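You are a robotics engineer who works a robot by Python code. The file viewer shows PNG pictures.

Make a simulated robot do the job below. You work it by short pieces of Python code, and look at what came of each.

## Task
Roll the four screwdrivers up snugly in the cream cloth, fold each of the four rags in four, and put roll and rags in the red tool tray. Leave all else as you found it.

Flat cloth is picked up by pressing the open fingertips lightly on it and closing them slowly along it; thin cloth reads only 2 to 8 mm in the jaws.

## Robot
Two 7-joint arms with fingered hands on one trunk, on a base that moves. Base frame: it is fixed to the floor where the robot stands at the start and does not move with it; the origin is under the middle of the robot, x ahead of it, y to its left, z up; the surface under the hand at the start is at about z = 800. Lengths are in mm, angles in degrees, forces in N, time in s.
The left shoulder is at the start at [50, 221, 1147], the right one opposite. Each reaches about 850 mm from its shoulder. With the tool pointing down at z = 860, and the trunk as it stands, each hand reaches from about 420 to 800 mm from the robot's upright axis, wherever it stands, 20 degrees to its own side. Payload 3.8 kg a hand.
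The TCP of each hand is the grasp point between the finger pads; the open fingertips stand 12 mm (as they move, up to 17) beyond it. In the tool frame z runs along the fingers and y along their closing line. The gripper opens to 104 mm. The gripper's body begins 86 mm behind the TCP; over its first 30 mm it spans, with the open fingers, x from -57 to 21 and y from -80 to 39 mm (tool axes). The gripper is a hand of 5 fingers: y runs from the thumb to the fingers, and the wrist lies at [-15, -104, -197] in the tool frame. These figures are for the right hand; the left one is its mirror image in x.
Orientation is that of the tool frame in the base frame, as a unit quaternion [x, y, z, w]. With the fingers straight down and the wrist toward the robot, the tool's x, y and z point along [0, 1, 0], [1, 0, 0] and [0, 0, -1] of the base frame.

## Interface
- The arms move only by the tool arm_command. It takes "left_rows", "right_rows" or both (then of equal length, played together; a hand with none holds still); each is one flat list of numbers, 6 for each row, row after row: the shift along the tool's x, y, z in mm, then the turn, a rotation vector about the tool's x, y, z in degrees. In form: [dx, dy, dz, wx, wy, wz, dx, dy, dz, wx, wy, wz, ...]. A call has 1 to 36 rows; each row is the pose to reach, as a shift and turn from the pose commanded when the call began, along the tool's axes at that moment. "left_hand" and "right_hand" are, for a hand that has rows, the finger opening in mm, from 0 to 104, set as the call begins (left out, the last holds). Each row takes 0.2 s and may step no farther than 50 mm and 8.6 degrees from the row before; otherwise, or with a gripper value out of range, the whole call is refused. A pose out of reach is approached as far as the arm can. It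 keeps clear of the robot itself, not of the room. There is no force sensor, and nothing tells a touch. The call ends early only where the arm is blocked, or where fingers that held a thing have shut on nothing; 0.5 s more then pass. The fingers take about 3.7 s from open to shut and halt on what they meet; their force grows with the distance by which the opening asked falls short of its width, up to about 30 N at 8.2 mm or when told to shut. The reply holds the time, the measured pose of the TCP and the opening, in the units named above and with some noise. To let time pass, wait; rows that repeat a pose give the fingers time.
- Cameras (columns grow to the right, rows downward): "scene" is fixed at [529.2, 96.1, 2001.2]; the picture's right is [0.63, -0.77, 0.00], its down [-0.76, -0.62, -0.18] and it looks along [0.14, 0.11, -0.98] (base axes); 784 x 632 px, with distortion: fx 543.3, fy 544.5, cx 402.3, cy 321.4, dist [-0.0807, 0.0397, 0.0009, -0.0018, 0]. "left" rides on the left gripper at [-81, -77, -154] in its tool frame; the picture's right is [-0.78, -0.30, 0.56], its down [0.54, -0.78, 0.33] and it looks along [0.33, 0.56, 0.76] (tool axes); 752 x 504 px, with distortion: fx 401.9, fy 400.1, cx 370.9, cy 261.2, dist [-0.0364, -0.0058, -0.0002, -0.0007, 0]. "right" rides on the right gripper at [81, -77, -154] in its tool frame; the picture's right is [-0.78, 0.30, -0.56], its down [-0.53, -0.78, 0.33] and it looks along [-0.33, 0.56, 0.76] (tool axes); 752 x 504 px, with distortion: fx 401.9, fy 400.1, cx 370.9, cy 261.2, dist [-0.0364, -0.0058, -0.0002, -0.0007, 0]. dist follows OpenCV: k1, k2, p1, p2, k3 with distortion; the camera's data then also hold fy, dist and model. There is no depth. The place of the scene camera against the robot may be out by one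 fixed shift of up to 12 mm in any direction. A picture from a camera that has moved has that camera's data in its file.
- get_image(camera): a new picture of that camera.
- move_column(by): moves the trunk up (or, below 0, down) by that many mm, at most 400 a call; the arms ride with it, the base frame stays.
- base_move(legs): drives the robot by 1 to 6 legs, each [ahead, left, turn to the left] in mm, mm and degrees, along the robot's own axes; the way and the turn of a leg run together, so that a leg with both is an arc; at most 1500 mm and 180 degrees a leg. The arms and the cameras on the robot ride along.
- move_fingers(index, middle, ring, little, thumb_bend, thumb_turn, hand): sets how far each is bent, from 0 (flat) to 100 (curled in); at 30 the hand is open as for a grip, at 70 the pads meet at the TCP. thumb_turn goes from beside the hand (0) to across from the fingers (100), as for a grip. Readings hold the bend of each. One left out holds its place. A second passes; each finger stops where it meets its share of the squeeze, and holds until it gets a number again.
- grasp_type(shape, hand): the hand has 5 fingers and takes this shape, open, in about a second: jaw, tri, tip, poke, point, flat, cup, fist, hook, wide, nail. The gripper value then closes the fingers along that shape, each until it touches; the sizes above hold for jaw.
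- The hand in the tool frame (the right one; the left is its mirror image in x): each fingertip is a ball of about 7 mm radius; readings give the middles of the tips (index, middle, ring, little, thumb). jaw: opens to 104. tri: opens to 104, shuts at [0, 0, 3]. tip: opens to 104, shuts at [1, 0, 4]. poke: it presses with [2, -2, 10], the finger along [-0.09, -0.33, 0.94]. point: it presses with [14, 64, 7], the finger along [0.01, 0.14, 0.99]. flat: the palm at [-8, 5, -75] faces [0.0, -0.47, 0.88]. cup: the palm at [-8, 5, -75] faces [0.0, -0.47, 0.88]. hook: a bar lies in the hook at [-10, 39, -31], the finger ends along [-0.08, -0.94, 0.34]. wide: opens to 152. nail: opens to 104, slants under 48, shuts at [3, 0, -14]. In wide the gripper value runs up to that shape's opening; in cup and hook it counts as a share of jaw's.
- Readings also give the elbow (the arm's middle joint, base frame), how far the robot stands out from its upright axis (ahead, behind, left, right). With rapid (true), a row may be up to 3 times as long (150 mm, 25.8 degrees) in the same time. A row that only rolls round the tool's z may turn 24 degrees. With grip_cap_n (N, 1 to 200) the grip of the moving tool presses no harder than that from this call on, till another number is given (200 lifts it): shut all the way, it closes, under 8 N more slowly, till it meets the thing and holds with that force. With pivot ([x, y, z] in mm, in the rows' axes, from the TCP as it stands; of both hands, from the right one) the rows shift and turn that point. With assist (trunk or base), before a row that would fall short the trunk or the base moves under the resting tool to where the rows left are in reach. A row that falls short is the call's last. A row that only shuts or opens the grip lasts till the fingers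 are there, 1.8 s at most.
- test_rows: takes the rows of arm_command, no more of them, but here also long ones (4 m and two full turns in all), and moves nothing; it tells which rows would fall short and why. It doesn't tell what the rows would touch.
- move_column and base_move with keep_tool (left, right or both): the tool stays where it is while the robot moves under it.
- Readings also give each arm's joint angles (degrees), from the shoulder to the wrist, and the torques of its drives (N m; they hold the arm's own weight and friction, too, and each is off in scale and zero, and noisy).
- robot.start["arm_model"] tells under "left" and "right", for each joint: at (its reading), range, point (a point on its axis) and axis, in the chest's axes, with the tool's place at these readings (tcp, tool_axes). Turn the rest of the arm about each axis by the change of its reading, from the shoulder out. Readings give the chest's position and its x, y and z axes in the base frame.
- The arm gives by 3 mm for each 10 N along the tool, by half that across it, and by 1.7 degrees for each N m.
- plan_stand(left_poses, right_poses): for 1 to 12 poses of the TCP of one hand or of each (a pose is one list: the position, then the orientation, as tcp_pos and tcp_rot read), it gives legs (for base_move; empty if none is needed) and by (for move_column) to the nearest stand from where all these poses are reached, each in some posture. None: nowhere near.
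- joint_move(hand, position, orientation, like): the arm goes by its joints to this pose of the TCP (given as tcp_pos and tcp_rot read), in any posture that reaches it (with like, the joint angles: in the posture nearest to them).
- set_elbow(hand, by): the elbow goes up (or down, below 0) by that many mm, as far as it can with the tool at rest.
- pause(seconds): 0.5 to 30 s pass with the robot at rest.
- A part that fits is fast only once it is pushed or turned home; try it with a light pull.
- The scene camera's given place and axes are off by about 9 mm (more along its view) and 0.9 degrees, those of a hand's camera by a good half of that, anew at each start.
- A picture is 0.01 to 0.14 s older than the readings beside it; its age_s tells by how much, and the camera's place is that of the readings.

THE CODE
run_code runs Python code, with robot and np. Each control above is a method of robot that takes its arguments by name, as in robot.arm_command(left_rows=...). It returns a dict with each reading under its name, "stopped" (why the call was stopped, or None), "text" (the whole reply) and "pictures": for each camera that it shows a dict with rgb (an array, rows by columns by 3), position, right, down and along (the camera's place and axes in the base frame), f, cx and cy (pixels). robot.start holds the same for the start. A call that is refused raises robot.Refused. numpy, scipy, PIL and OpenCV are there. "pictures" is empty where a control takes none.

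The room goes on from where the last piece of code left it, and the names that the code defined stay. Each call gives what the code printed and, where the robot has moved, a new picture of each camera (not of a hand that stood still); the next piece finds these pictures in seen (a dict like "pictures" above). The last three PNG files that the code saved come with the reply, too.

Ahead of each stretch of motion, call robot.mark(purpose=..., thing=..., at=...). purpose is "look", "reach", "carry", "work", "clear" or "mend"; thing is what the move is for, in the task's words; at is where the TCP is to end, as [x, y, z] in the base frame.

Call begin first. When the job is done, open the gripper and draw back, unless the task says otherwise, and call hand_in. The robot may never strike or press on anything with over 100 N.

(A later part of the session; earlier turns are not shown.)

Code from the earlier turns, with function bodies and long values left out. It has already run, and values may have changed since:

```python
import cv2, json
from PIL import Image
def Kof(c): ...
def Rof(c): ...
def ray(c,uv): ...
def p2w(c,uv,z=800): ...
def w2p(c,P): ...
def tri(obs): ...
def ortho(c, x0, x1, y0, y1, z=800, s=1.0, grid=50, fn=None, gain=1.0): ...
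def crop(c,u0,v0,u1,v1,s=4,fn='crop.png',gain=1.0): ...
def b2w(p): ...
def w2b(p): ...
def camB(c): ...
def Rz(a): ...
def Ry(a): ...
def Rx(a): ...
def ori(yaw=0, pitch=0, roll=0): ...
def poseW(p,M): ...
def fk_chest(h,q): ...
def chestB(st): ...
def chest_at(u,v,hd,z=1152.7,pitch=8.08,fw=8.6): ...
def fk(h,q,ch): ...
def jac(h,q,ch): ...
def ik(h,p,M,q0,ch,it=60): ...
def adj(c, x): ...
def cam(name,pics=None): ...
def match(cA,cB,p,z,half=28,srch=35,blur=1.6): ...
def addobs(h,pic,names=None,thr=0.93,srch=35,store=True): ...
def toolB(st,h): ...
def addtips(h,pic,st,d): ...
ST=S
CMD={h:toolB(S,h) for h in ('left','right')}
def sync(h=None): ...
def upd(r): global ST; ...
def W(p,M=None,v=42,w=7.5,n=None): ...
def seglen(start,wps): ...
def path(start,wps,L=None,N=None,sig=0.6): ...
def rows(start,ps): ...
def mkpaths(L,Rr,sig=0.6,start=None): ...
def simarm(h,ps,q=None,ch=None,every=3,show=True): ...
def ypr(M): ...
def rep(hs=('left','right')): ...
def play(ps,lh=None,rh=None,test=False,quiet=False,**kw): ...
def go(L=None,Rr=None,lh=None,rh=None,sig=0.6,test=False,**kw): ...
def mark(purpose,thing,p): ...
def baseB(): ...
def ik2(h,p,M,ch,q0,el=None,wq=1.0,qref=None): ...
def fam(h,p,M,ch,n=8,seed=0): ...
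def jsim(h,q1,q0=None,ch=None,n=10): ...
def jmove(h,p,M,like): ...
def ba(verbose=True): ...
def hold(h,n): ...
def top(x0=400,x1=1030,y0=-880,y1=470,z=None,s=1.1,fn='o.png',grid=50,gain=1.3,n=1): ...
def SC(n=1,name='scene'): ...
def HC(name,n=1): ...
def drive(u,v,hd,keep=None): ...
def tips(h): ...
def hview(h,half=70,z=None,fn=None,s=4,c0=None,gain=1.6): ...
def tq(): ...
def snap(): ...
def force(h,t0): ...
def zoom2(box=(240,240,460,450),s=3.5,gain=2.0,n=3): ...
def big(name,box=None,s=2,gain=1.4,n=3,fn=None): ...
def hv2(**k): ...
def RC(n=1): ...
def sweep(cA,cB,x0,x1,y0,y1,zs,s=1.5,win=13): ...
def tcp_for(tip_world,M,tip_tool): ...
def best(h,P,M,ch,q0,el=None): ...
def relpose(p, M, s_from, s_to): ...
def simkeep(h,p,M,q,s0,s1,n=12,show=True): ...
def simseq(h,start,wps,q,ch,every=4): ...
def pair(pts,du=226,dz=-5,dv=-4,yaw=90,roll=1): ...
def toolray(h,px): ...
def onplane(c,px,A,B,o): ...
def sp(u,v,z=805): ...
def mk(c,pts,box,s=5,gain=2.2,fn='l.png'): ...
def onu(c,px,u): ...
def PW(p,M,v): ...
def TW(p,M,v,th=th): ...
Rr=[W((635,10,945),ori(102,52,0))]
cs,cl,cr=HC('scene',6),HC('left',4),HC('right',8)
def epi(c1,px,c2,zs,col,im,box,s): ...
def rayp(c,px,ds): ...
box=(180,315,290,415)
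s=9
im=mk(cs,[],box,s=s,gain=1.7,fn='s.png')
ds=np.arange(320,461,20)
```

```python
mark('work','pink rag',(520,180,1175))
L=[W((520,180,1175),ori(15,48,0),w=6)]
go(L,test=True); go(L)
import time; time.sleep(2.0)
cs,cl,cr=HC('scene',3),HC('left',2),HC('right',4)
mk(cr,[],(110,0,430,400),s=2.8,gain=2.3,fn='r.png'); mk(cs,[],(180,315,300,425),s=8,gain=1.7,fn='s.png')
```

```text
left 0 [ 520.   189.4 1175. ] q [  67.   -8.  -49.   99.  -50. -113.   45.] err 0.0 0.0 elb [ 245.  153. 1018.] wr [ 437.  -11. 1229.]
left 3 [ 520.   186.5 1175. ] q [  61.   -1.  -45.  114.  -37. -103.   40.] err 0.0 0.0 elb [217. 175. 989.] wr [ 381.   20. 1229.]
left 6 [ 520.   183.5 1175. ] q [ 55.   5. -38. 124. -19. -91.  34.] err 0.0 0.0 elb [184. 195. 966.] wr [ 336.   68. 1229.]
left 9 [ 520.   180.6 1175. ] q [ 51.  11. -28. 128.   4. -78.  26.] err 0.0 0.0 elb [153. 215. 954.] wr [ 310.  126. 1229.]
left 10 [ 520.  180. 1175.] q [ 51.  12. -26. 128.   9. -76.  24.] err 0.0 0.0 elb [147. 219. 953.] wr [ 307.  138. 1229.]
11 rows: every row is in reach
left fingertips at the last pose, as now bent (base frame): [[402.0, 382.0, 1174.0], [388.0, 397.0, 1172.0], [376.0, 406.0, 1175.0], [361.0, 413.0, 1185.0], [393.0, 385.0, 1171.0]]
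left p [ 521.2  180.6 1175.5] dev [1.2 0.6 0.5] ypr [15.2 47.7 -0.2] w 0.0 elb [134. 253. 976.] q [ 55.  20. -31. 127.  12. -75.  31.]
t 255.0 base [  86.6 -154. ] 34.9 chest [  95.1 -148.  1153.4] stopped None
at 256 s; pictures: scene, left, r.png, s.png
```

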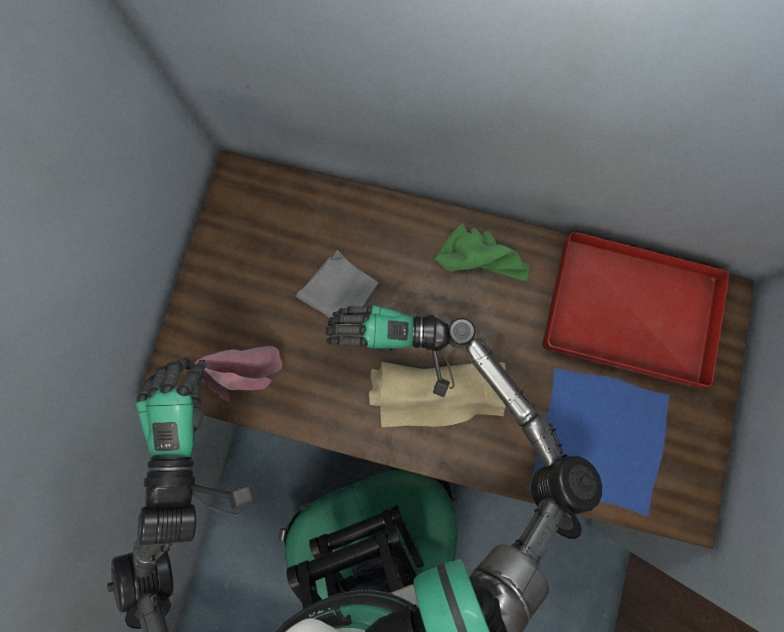

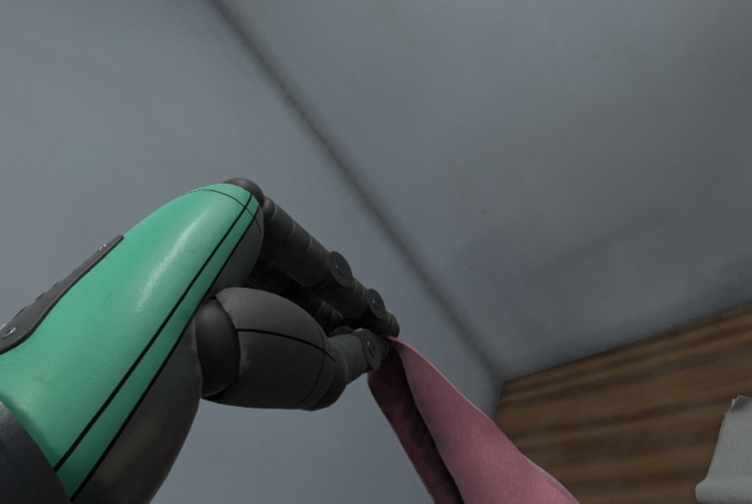

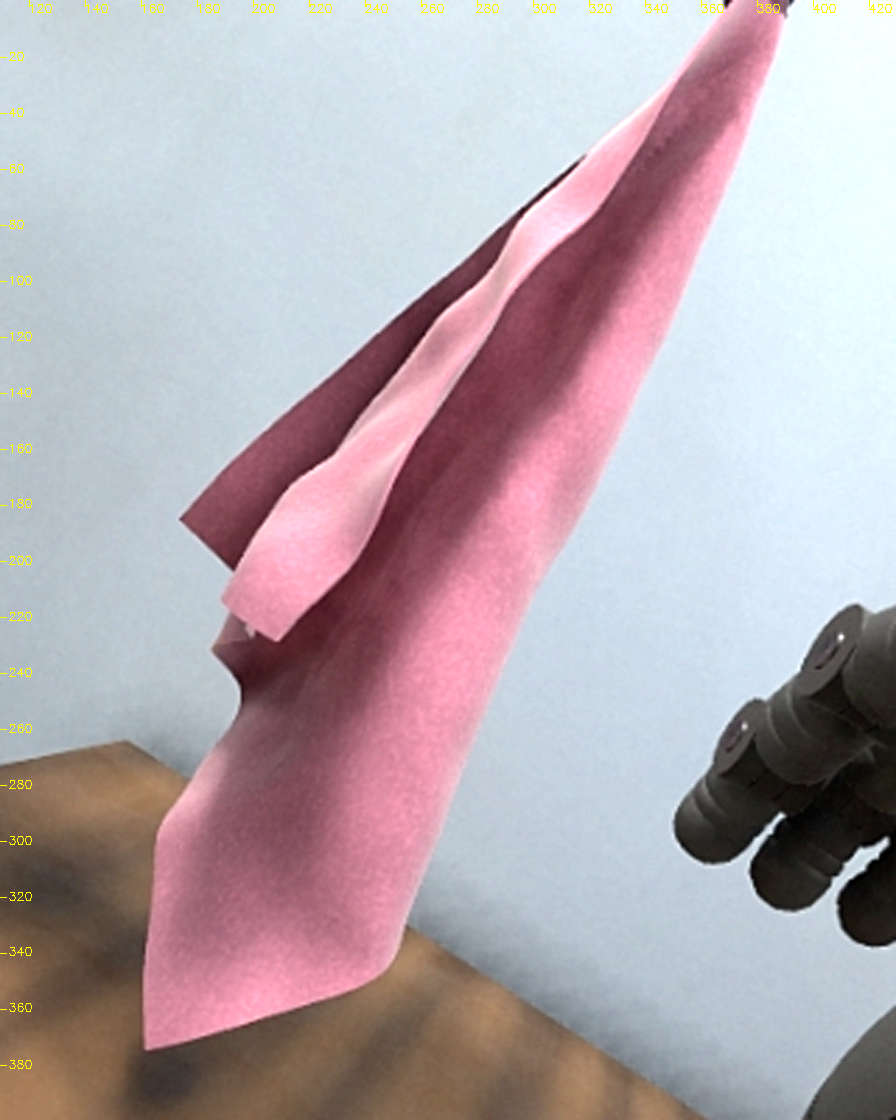

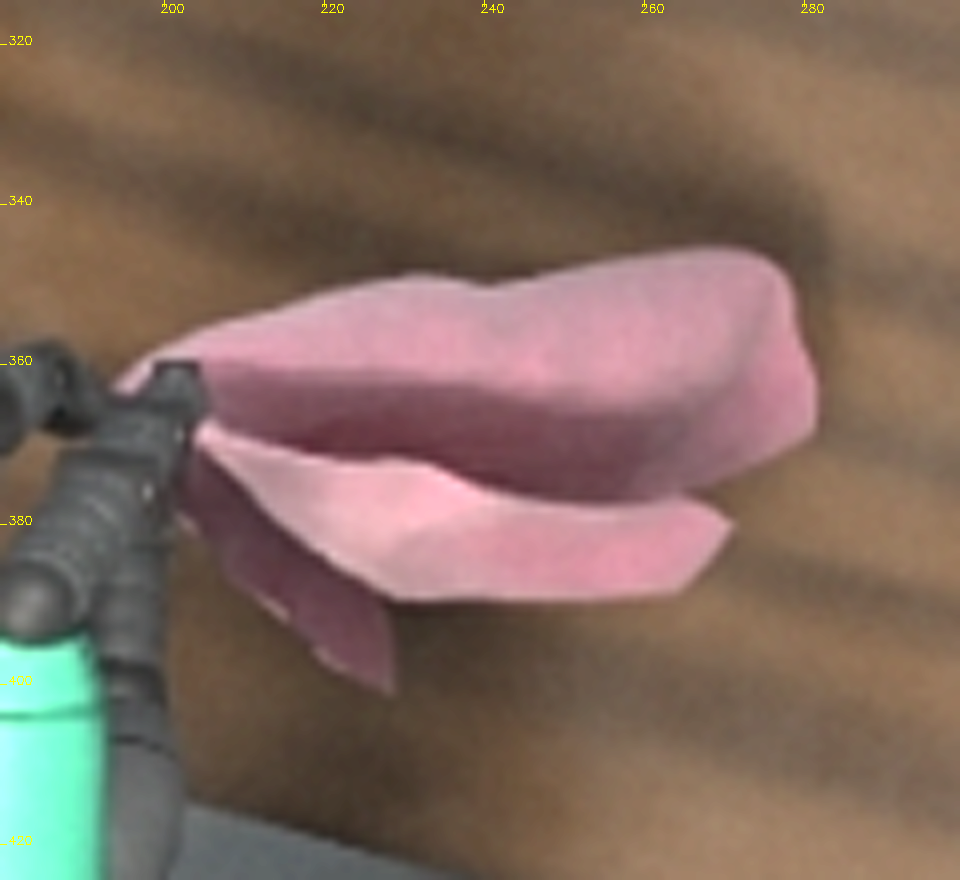

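```python
cs,cr=HC('scene',5),HC('right',5)
mk(cr,[],(150,140,290,280),s=6,gain=2.3,fn='r.png'); mk(cs,[],(215,335,295,410),s=11,gain=1.7,fn='s.png')
for a,b in [((205,228),(271,381)),((186,214),(264,389)),((234,198),(265,377)),((170,185),(228.5,401.5)),((158,374),(281.5,368)),((244,346),(277,349))]:
    P,e=tri([(cr,np.array(a,float)),(cs,np.array(b,float))]); print(a,P.round(1),e)
```

```text
(205, 228) [524.1 129.4 931.4] [array([2.1, 1.1]), array([-0. ,  0.8])]
(186, 214) [505.6 138.7 930.5] [array([2.5, 1.3]), array([0., 1.])]
(234, 198) [527.9 135.3 960.1] [array([2.8, 1.6]), array([-0. ,  1.1])]
(170, 185) [464.7 198.7 932.7] [array([3.5, 1.9]), array([0.1, 1.6])]
(158, 374) [555.1 143.6 816.1] [array([4.9, 2.1]), array([-0.1,  1.8])]
(244, 346) [592.8 152.  866.7] [array([0.6, 0.3]), array([-0.1,  0.2])]
at 256 s; pictures: r.png, s.png
```

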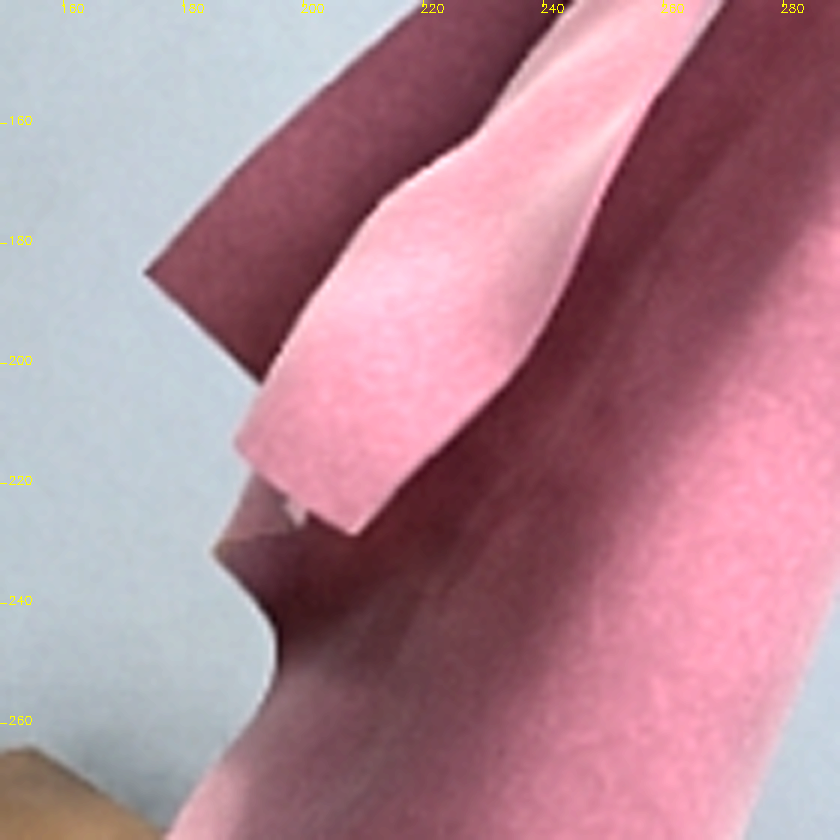

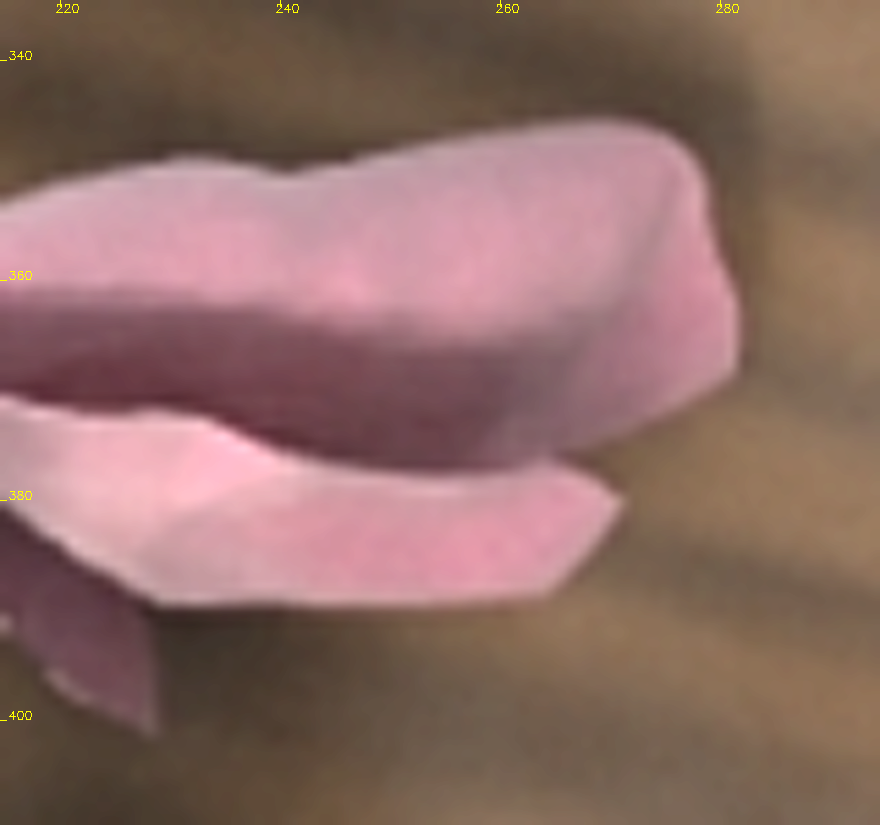

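```python
Mg=ori(48,0,68); print(Mg.round(2))
Pg=np.array([516,132,943.]); pre=Pg-Mg[:,2]*48
go(None,[W(pre,Mg)],test=True)
q=simarm('right',path(CMD['right'],[W(pre,Mg),W(Pg)]),show=False)
print('-- spread')
ch=chestB(ST)
qR=simseq('right',(Pg,Mg),[W((620,80,1040),ori(70,35,30)),W((640,60,1095),ori(90,45,8))],q,ch,3)
qL=simseq('left',CMD['left'],[W((450,130,1150),ori(50,48,0)),W((405,60,1095),ori(88,50,-8))],np.array(ST['left_joint angles']),ch,3)
```

```text
[[-0.3  0.7 -0.7]
 [ 0.2  0.7  0.6]
 [ 0.9  0.  -0.4]]
right 0 [630.6  14.8 945.8] q [ 35.  57. -33.  91. 150. -48. -86.] err 0.1 0.0 elb [ 472. -443. 1006.] wr [ 691. -197.  986.]
right 3 [607.7  39.3 950.1] q [ 41.  59. -42.  96. 148. -39. -62.] err 0.0 0.0 elb [ 482. -442. 1021.] wr [ 668. -171.  997.]
right 6 [584.2  64.5 954.4] q [ 51.  61. -54.  99. 144. -31. -35.] err 0.0 0.0 elb [ 495. -434. 1039.] wr [ 647. -143. 1008.]
right 9 [560.8  89.6 958.8] q [ 63.  60. -68. 101. 138. -26.  -5.] err 0.0 0.0 elb [ 510. -420. 1059.] wr [ 628. -116. 1017.]
right 11 [549.1 102.2 961. ] q [ 69.  59. -75. 102. 136. -24.   9.] err 0.0 0.0 elb [ 517. -411. 1070.] wr [ 619. -102. 1021.]
12 rows: every row is in reach
right fingertips at the last pose, as now bent (base frame): [[457.0, 358.0, 965.0], [463.0, 357.0, 949.0], [472.0, 355.0, 936.0], [489.0, 351.0, 926.0], [441.0, 295.0, 960.0]]
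-- spread
right 0 [524.3 127.9 950.7] q [ 71.  56. -79. 103. 130. -18.  11.] err 0.1 0.0 elb [ 523. -393. 1067.] wr [ 593.  -76. 1013.]
right 3 [567.  106.5 990.6] q [ 70.  59. -71. 103. 129. -24.  -5.] err 0.0 0.0 elb [ 520. -409. 1076.] wr [ 626.  -98. 1060.]
right 6 [ 610.4   84.7 1031.6] q [ 69.  61. -61. 100. 130. -31. -25.] err 0.0 0.0 elb [ 517. -419. 1082.] wr [ 657. -121. 1105.]
right 9 [ 636.    64.  1084.1] q [ 67.  62. -51.  98. 134. -38. -46.] err 0.0 0.0 elb [ 515. -424. 1083.] wr [ 678. -146. 1149.]
right 10 [ 640.   60. 1095.] q [ 67.  62. -49.  97. 135. -39. -50.] err 0.0 0.0 elb [ 515. -424. 1083.] wr [ 682. -150. 1158.]
left 0 [ 511.5  173.9 1172. ] q [ 55.  19. -33. 130.   5. -79.  34.] err 0.0 0.0 elb [137. 247. 973.] wr [ 302.  117. 1226.]
left 3 [ 467.6  142.5 1156.2] q [  59.   10.  -51.  133.  -25. -107.   43.] err 0.0 0.0 elb [180. 215. 979.] wr [ 295.   11. 1211.]
left 6 [ 431.   100.4 1126.8] q [  40.  -13.  -59.  123.  -74. -109.   34.] err 0.1 0.0 elb [185.  74. 921.] wr [ 319.  -87. 1176.]
left 8 [ 410.9   69.2 1102.2] q [  31.  -18.  -64.  115.  -94. -110.   42.] err 7.7 3.3 elb [162.  28. 905.] wr [ 335. -133. 1134.]
left 9 [ 405.   60. 1095.] q [  28.  -18.  -66.  114.  -98. -110.   44.] err 12.8 5.4 elb [151.  20. 899.] wr [ 335. -142. 1119.]
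at 256 s; pictures: scene
```

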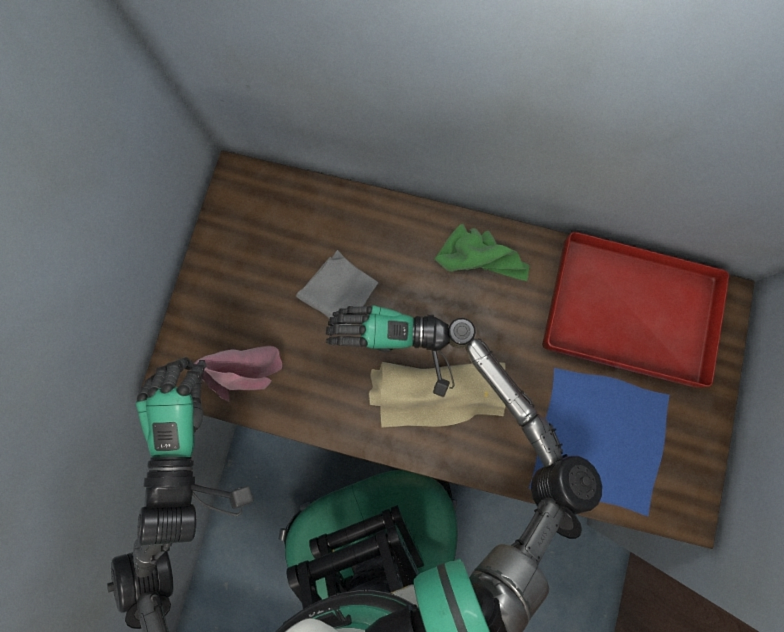

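```python
mark('reach','pink rag',Pg)
cr_old=HC('right',2)
go(None,[W(pre,Mg)],rh=32)
cs,cr=HC('scene',4),HC('right',3)
mk(cr,[],(200,130,520,450),s=3.2,gain=2.3,fn='r.png'); mk(cs,[],(215,325,325,415),s=9,gain=1.7,fn='s.png')
```

```text
right p [549.5 102.4 960.3] dev [ 0.4  0.2 -0.7] ypr [48.1 -0.1 68.2] w 32.5 elb [ 512. -411. 1052.] q [ 62.  58. -66. 102. 128. -27.  14.]
t 258.9 base [  86.6 -154. ] 34.9 chest [  95.3 -147.7 1152.7] stopped None
at 259 s; pictures: scene, right, r.png, s.png
```

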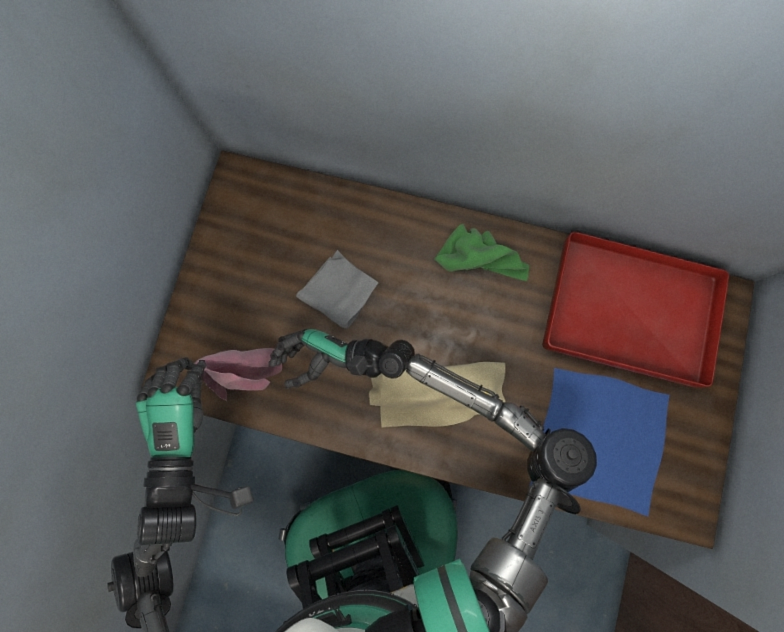

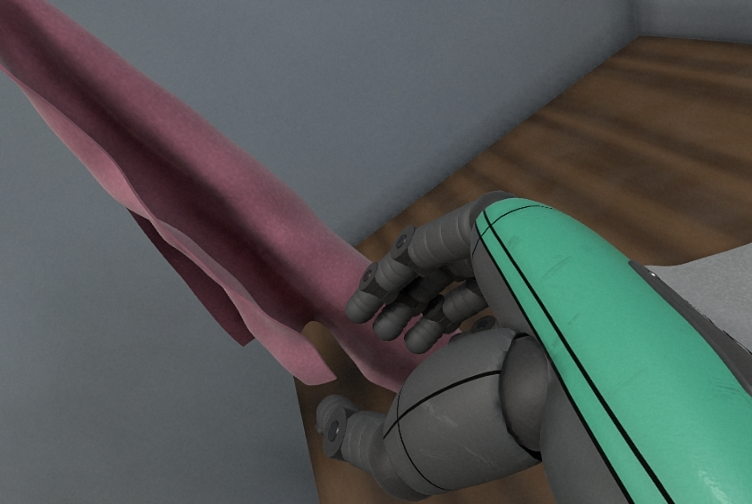

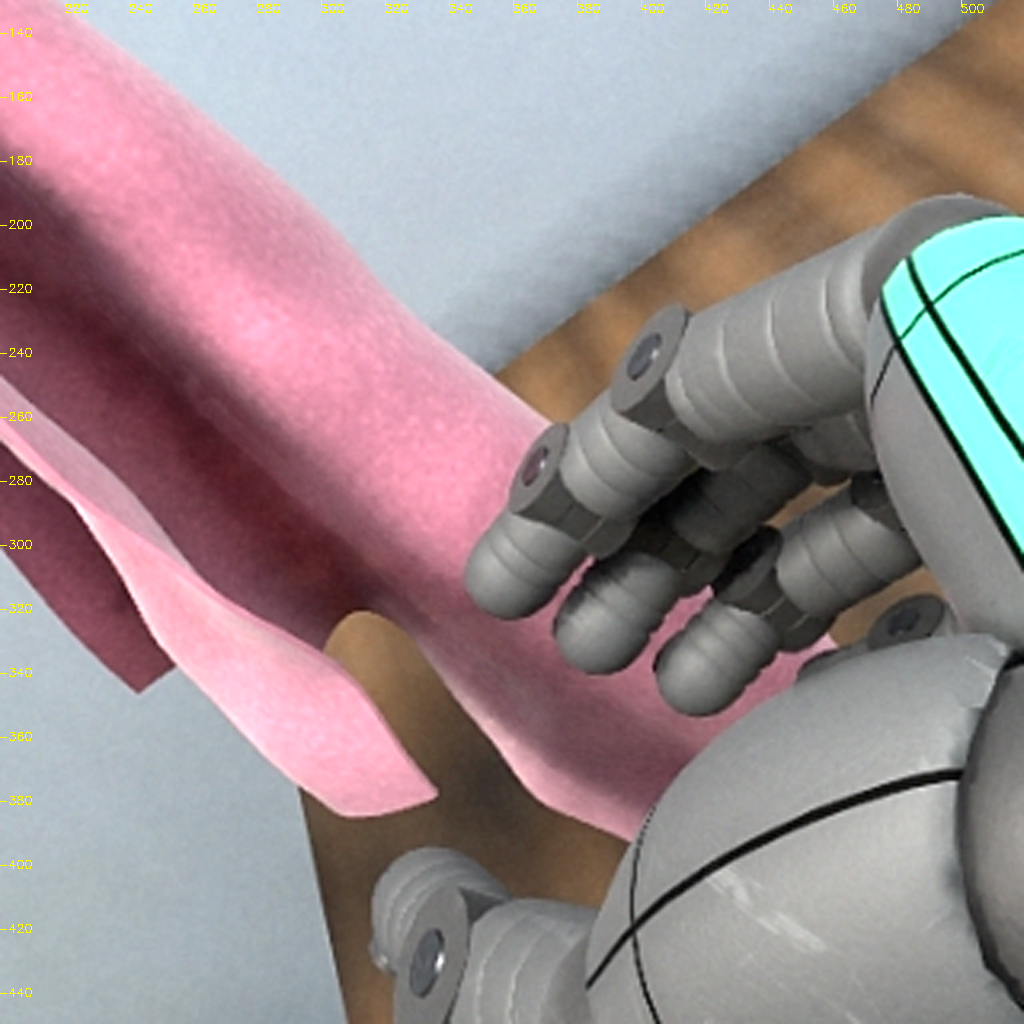

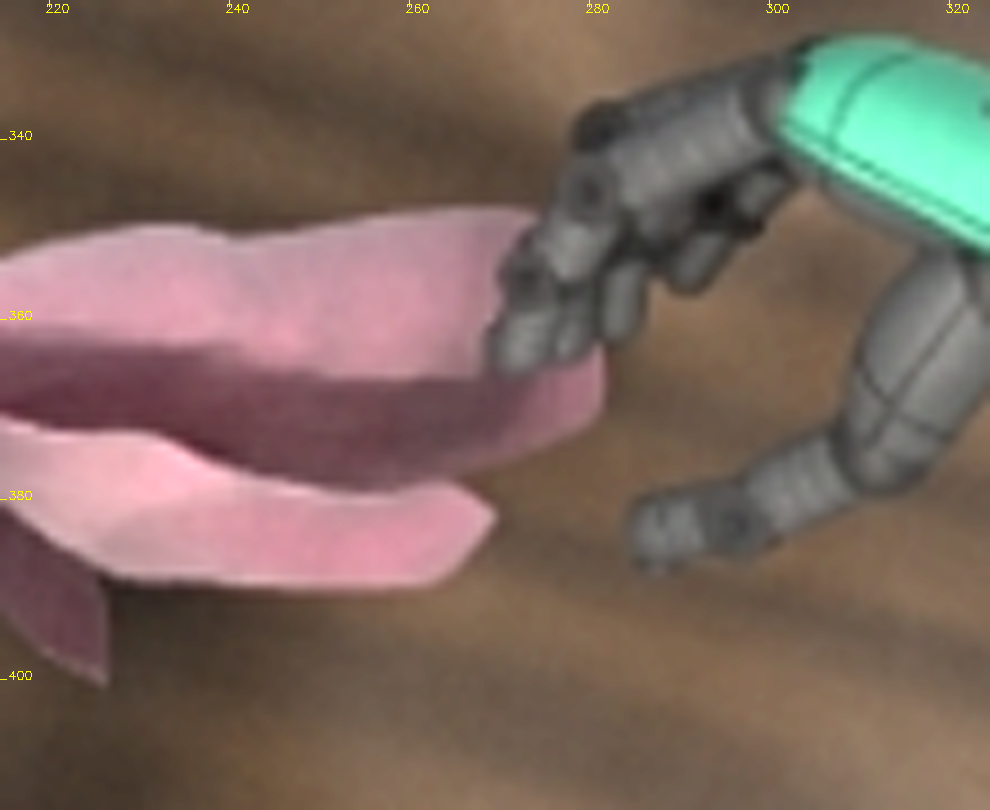

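```python
T=tips('right'); q=w2p(cs,T[[0,4]]); print(q.round(1))
d=(q-np.array([[272,363],[287.5,384]])).mean(0); print('px offset',d)
p,M=toolB(ST,'right')
for a,b in [((337,378),(269.5,382)),((308,385),(263,389.5)),((306,340),(263.5,378))]:
    P,e=tri([(cr,np.array(a,float)),(cs,np.array(b,float)+d)]); print(P.round(1),e,'tool',(M.T@(P-p)).round(1))
```

```text
[[274.7 362.5]
 [290.4 382.4]]
px offset [ 2.8 -1.1]
[525.3 126.7 931.1] [array([ 1.1, -2.2]), array([0.2, 0.6])] tool [-14.4   2.   42.7]
[508.2 134.8 931.8] [array([ 1.2, -2.5]), array([0.3, 0.7])] tool [-7.  -3.5 59.2]
[529.1 132.2 961.1] [array([ 1.9, -3.2]), array([0.2, 1. ])] tool [13.8  8.5 32.3]
at 259 s; pictures: none, as the robot has not moved
```

```python
Pg=CMD['right'][0]+CMD['right'][1]@np.array([5.5,0,47])
go(None,[W(Pg,v=18)],quiet=True)
go(None,[hold('right',6)],rh=0,sig=0,grip_cap_n=25)
big('right',box=(200,180,480,450),s=3.5,gain=2.3); print(ST['right_fingertips'])
```

```text
right p [515.  133.1 948.7] dev [-0.2  0.3  0.2] ypr [48.2 -0.  68.1] w 0.0 elb [ 518. -391. 1049.] q [ 65.  54. -73. 104. 120. -20.  22.]
t 263.0 base [  86.6 -154. ] 34.9 chest [  95.3 -147.7 1152.7] stopped None
[[7.2, 4.0, 4.7], [-10.9, 0.8, 3.9], [-27.2, 0.4, -0.7], [-43.6, 1.3, -12.4], [0.7, -3.5, 3.0]]
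at 263 s; pictures: scene, right, right.png
```

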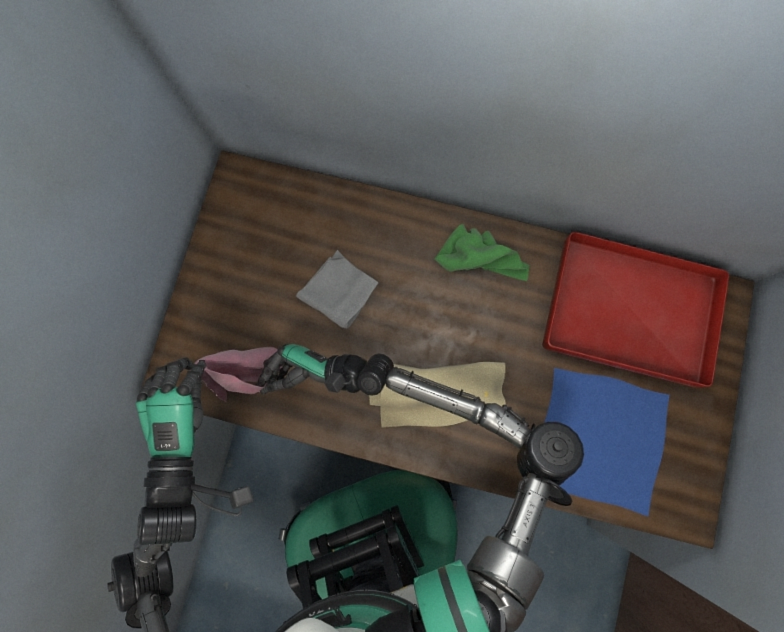

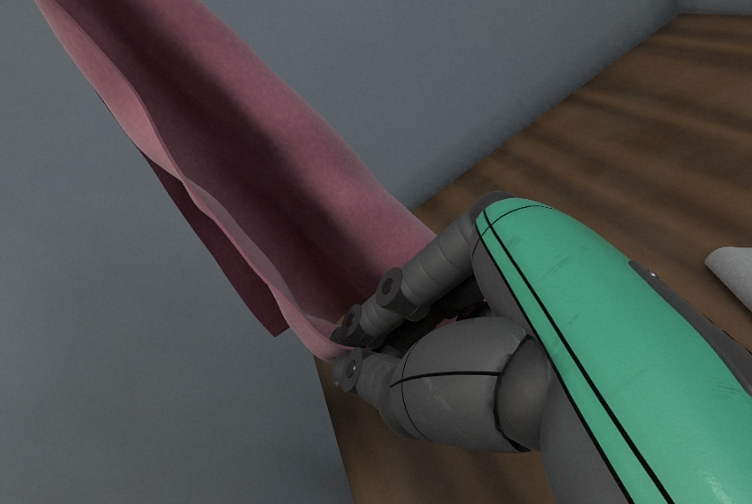

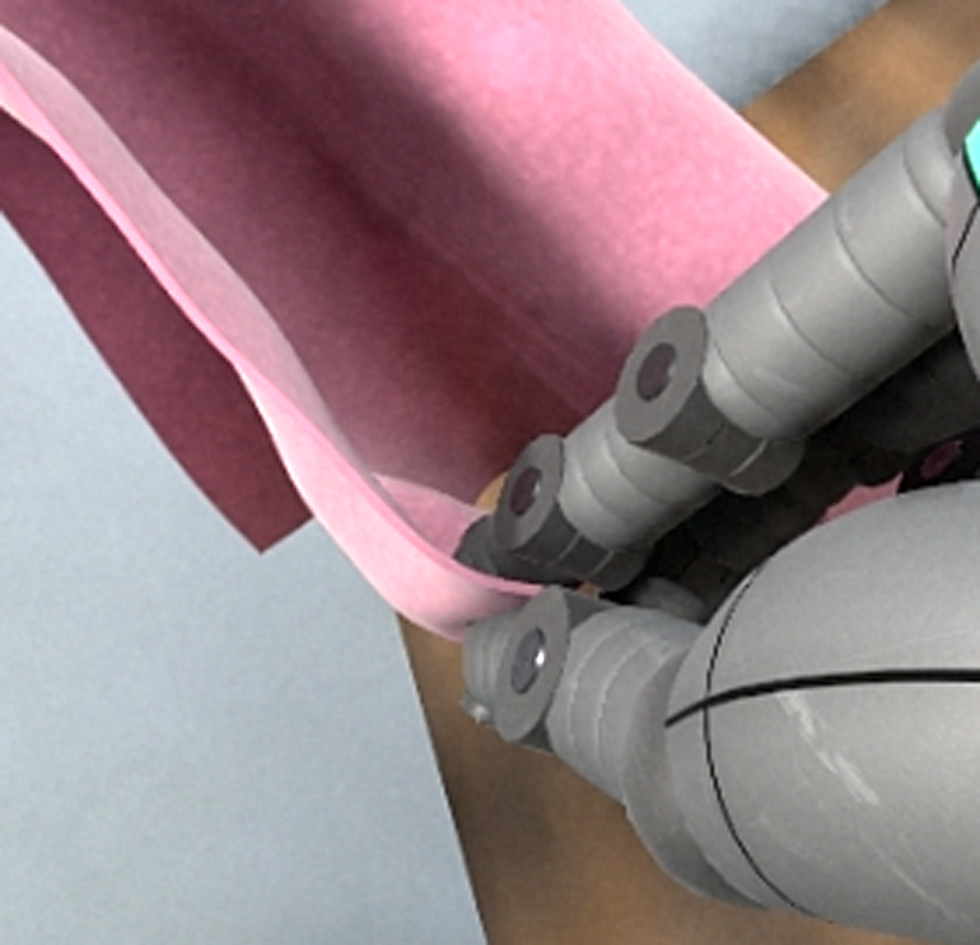

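```python
ch=chestB(ST)
for v,z in [(50,1075),(120,1050),(200,990),(280,925),(200,900),(130,825)]:
    out=[]
    for yaw in (55,70,85):
        for pt in (15,35,55):
            q,e,c_,pts=ik2('left',np.array([405,v,z*1.]),ori(yaw,pt,-5),ch,[35,0,-40,110,-50,-100,55])
            out.append(f'{yaw}/{pt}:{min(c_,9):.1f}({int(q[3])},{int(q[5])})')
    print(v,z,' '.join(out))
for v,z in [(50,1075),(200,990),(280,925),(130,825)]:
    out=[]
    for pt in (0,15,35,55):
        q,e,c_,pts=ik2('right',np.array([635,v,z*1.]),ori(90,pt,5),ch,[65,40,-65,80,120,-35,-45]); out.append(f'{pt}:{min(c_,9):.1f}({int(q[3])},{int(q[5])})')
    print('R',v,z,' '.join(out))
```

```text
50 1075 55/15:9.0(133,-114) 55/35:0.8(132,-103) 55/55:0.4(132,-85) 70/15:9.0(129,-114) 70/35:1.0(121,-114) 70/55:0.5(119,-96) 85/15:9.0(124,-114) 85/35:9.0(115,-114) 85/55:0.9(106,-107)
120 1050 55/15:1.2(133,-114) 55/35:0.7(138,-98) 55/55:0.4(138,-83) 70/15:9.0(128,-114) 70/35:0.7(128,-104) 70/55:0.4(126,-89) 85/15:9.0(123,-114) 85/35:0.9(116,-111) 85/55:0.5(113,-101)
200 990 55/15:0.7(134,-107) 55/35:0.5(139,-85) 55/55:0.3(136,-71) 70/15:0.7(128,-109) 70/35:0.4(130,-93) 70/55:0.2(127,-80) 85/15:0.8(120,-114) 85/35:0.5(119,-101) 85/55:0.3(115,-92)
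280 925 55/15:0.3(129,-93) 55/35:0.2(133,-76) 55/55:0.1(128,-62) 70/15:0.3(124,-98) 70/35:0.2(126,-82) 70/55:0.1(120,-79) 85/15:0.4(117,-103) 85/35:0.2(116,-91) 85/55:0.2(110,-86)
200 900 55/15:0.4(132,-93) 55/35:0.2(133,-77) 55/55:0.2(126,-80) 70/15:0.4(126,-98) 70/35:0.2(124,-85) 70/55:0.2(117,-89) 85/15:0.5(118,-105) 85/35:0.3(114,-95) 85/55:0.2(105,-90)
130 825 55/15:0.2(126,-90) 55/35:0.1(122,-84) 55/55:0.1(111,-75) 70/15:0.3(119,-93) 70/35:0.2(113,-93) 70/55:0.2(101,-90) 85/15:0.4(111,-101) 85/35:0.4(102,-96) 85/55:0.4(89,-96)
R 50 1075 0:0.1(84,-79) 15:0.0(93,-68) 35:0.1(100,-47) 55:0.1(102,-42)
R 200 990 0:0.1(55,-69) 15:0.0(69,-58) 35:0.0(78,-39) 55:0.1(78,-37)
R 280 925 0:9.0(10,-60) 15:0.1(40,-52) 35:0.0(53,-38) 55:0.1(50,-39)
R 130 825 0:0.0(69,-58) 15:0.0(75,-45) 35:0.1(75,-36) 55:0.1(66,-50)
at 263 s; pictures: none, as the robot has not moved
```

```python
L=[W((475,155,1160),ori(30,48,0)),W((425,100,1115),ori(52,50,-5)),W((405,70,1092),ori(60,50,-8))]
Rr=[W((590,105,1010),ori(60,15,45)),W((628,75,1062),ori(76,28,22)),W((632,64,1087),ori(85,35,10))]
go(L,Rr,test=True)
```

```text
left 0 [ 513.3  176.3 1172.8] q [ 55.  19. -32. 129.   8. -77.  33.] err 0.0 0.0 elb [134. 250. 972.] wr [ 302.  126. 1227.]
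left 3 [ 478.6  156.1 1160.3] q [ 54.  16. -41. 136. -10. -93.  40.] err 0.0 0.0 elb [147. 234. 966.] wr [ 282.   65. 1214.]
left 6 [ 436.7  112.7 1125.4] q [  55.   10.  -60.  138.  -37. -112.   47.] err 0.0 0.0 elb [170. 204. 958.] wr [ 268.  -26. 1173.]
left 9 [ 405.   70. 1092.] q [  39.   -3.  -69.  133.  -68. -112.   43.] err 0.0 0.0 elb [154. 112. 904.] wr [ 261.  -95. 1136.]
right 0 [526.3 128.6 957.6] q [ 66.  55. -72. 103. 120. -23.  20.] err 0.0 0.0 elb [ 519. -392. 1055.] wr [ 597.  -73. 1023.]
right 3 [ 582.6  107.2 1004.6] q [ 73.  56. -66.  98. 117. -36.   6.] err 0.0 0.0 elb [ 527. -392. 1080.] wr [ 647.  -85. 1099.]
right 6 [ 619.    82.  1049.9] q [ 76.  58. -61.  97. 117. -42. -12.] err 0.0 0.0 elb [ 527. -401. 1096.] wr [ 667. -109. 1156.]
right 9 [ 632.   64. 1087.] q [ 75.  62. -55. 100. 119. -41. -29.] err 0.0 0.0 elb [ 521. -419. 1100.] wr [ 664. -135. 1184.]
10 rows: every row is in reach
left fingertips at the last pose, as now bent (base frame): [[345.0, 238.0, 1091.0], [326.0, 242.0, 1089.0], [310.0, 241.0, 1090.0], [293.0, 237.0, 1098.0], [336.0, 235.0, 1088.0]]
right fingertips at the last pose, as now bent (base frame): [[536.0, 329.0, 1086.0], [553.0, 334.0, 1083.0], [570.0, 339.0, 1083.0], [587.0, 340.0, 1092.0], [544.0, 325.0, 1082.0]]
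at 264 s; pictures: scene
```

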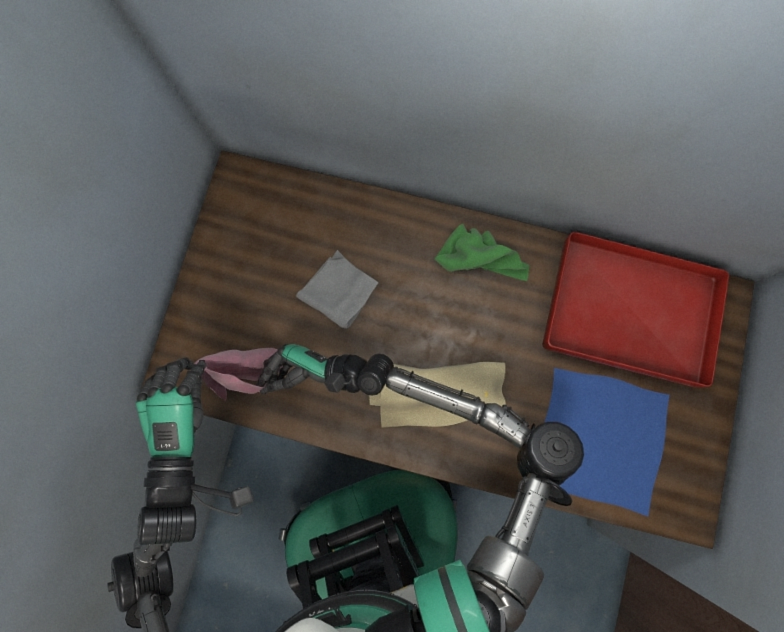

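```python
mark('work','pink rag',(405,70,1092))
go(L,Rr)
```

```text
left p [ 406.3   70.1 1092.7] dev [1.3 0.1 0.7] ypr [60.1 49.9 -8.1] w 0.0 elb [162. 124. 913.] q [  42.   -2.  -70.  133.  -66. -115.   44.]
right p [ 632.    64.3 1086.5] dev [ 0.   0.3 -0.5] ypr [84.9 35.  10.1] w 0.0 elb [ 521. -420. 1101.] q [ 75.  62. -55. 100. 119. -41. -29.]
t 266.1 base [  86.6 -153.9] 34.9 chest [  95.3 -147.7 1153.2] stopped None
at 266 s; pictures: scene, right, left
```

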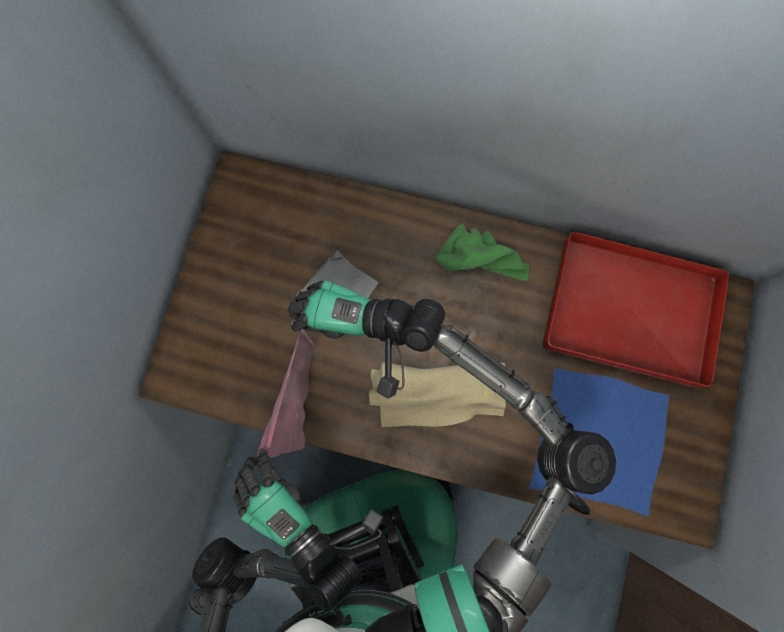

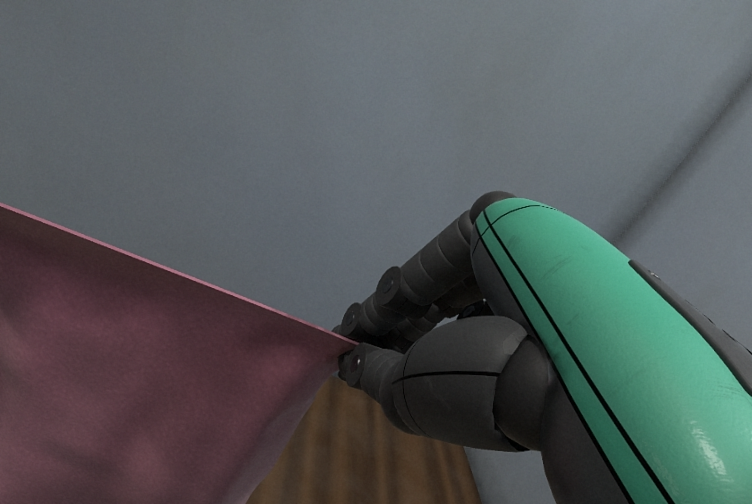

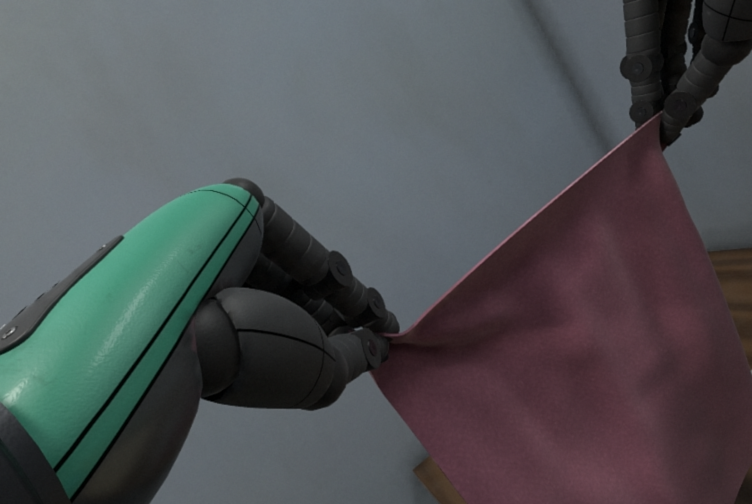

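```python
top(360,700,-20,200,s=3,n=6,z=830,gain=1.7)
```

```text
at 269 s; pictures: o.png
```

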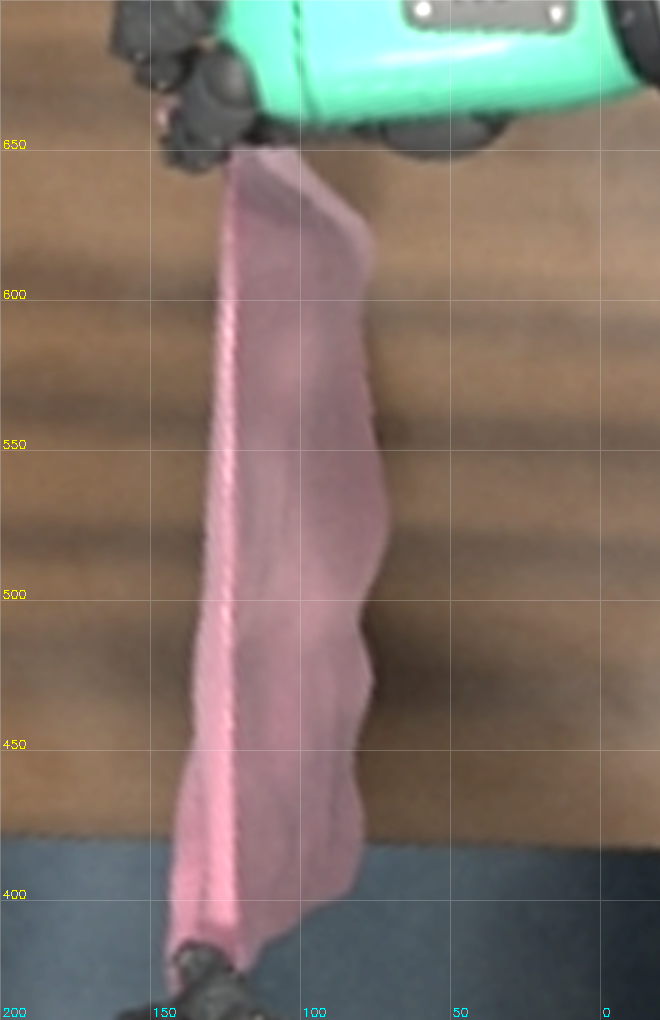

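```python
def pair2(pts,du=227,dz=-5,dv=-6):
    L=[W((u,v,z),ori(yl,pl,-5),v=s) for u,v,z,yl,pl,yr,pr,s in pts]; Rr=[W((u+du,v+dv,z+dz),ori(yr,pr,6),v=s) for u,v,z,yl,pl,yr,pr,s in pts]
    return L,Rr
L,Rr=pair2([(405,78,1055,60,48,85,32,20),(405,135,1036,66,42,85,28,25),(405,215,994,74,33,83,25,30),(405,292,940,80,26,80,25,30),(405,298,905,82,26,80,27,20)])
go(L,Rr,test=True)
```

```text
left 0 [ 405.    72.3 1081.6] q [  41.   -1.  -70.  133.  -66. -115.   45.] err 0.2 0.0 elb [155. 126. 909.] wr [ 263.  -94. 1128.]
left 3 [ 405.   111.2 1043.9] q [  37.    4.  -65.  132.  -63. -115.   49.] err 0.0 0.0 elb [130. 138. 898.] wr [ 282.  -64. 1110.]
left 6 [ 405.   183.2 1010.7] q [  33.    8.  -52.  130.  -54. -113.   52.] err 0.0 0.0 elb [106. 151. 891.] wr [ 309.    5. 1105.]
left 9 [405.  254.8 966.1] q [  29.   11.  -39.  125.  -44. -108.   56.] err 0.0 0.0 elb [ 82. 161. 886.] wr [ 332.   80. 1085.]
left 12 [405.  296.2 915.5] q [  26.   13.  -34.  119.  -41. -103.   62.] err 0.0 0.0 elb [ 63. 161. 881.] wr [ 346.  124. 1045.]
left 13 [405. 298. 905.] q [  25.   13.  -34.  118.  -41. -102.   64.] err 0.2 0.0 elb [ 60. 160. 880.] wr [ 348.  125. 1035.]
right 0 [ 632.    66.3 1076.6] q [ 75.  62. -56. 101. 117. -40. -28.] err 0.0 0.0 elb [ 521. -420. 1100.] wr [ 660. -131. 1177.]
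right 3 [ 632.   105.2 1038.9] q [ 78.  55. -63.  97. 105. -38. -21.] err 0.0 0.0 elb [ 532. -386. 1096.] wr [ 651.  -84. 1156.]
right 6 [ 632.   177.2 1005.7] q [ 82.  41. -69.  86.  96. -37. -15.] err 0.0 0.0 elb [ 542. -314. 1091.] wr [ 648.   -5. 1134.]
right 9 [632.  248.8 961.1] q [ 82.  27. -73.  70.  91. -33. -14.] err 0.0 0.0 elb [ 533. -242. 1080.] wr [ 641.   69. 1093.]
right 12 [632.  290.2 910.5] q [ 78.  17. -73.  57.  93. -28. -22.] err 0.0 0.0 elb [ 512. -198. 1057.] wr [ 636.  107. 1038.]
right 13 [632. 292. 900.] q [ 77.  16. -72.  56.  94. -27. -25.] err 0.0 0.0 elb [ 508. -196. 1050.] wr [ 636.  107. 1026.]
14 rows: every row is in reach
left fingertips at the last pose, as now bent (base frame): [[246.0, 447.0, 903.0], [227.0, 440.0, 900.0], [213.0, 435.0, 903.0], [199.0, 427.0, 913.0], [239.0, 439.0, 901.0]]
right fingertips at the last pose, as now bent (base frame): [[438.0, 537.0, 898.0], [456.0, 541.0, 896.0], [474.0, 542.0, 897.0], [491.0, 542.0, 908.0], [448.0, 534.0, 897.0]]
at 269 s; pictures: scene
```

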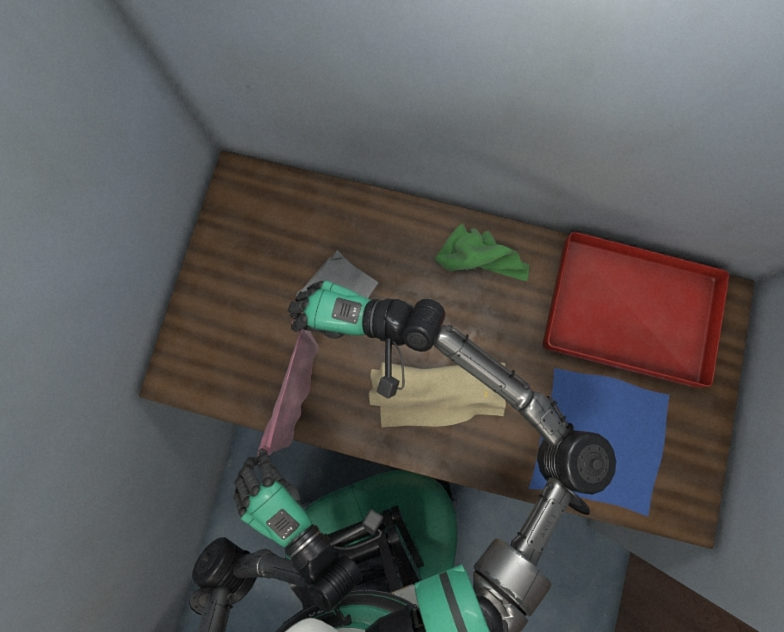

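```python
mark('work','pink rag',(405,298,905))
go(L,Rr)
top(360,700,40,400,s=2.6,n=4,z=803,gain=1.5)
```

```text
left p [406.2 298.7 905.1] dev [1.2 0.7 0.1] ypr [81.9 26.  -4.9] w 0.0 elb [ 63. 133. 872.] q [ 22.   8. -30. 118. -46. -98.  60.]
right p [631.3 291.9 898.9] dev [-0.7 -0.1 -1.1] ypr [80.  26.9  6.3] w 0.0 elb [ 507. -196. 1049.] q [ 76.  16. -71.  56.  94. -27. -25.]
t 271.9 base [  86.6 -154. ] 34.9 chest [  95.  -147.9 1153.8] stopped None
at 272 s; pictures: scene, right, left, o.png
```

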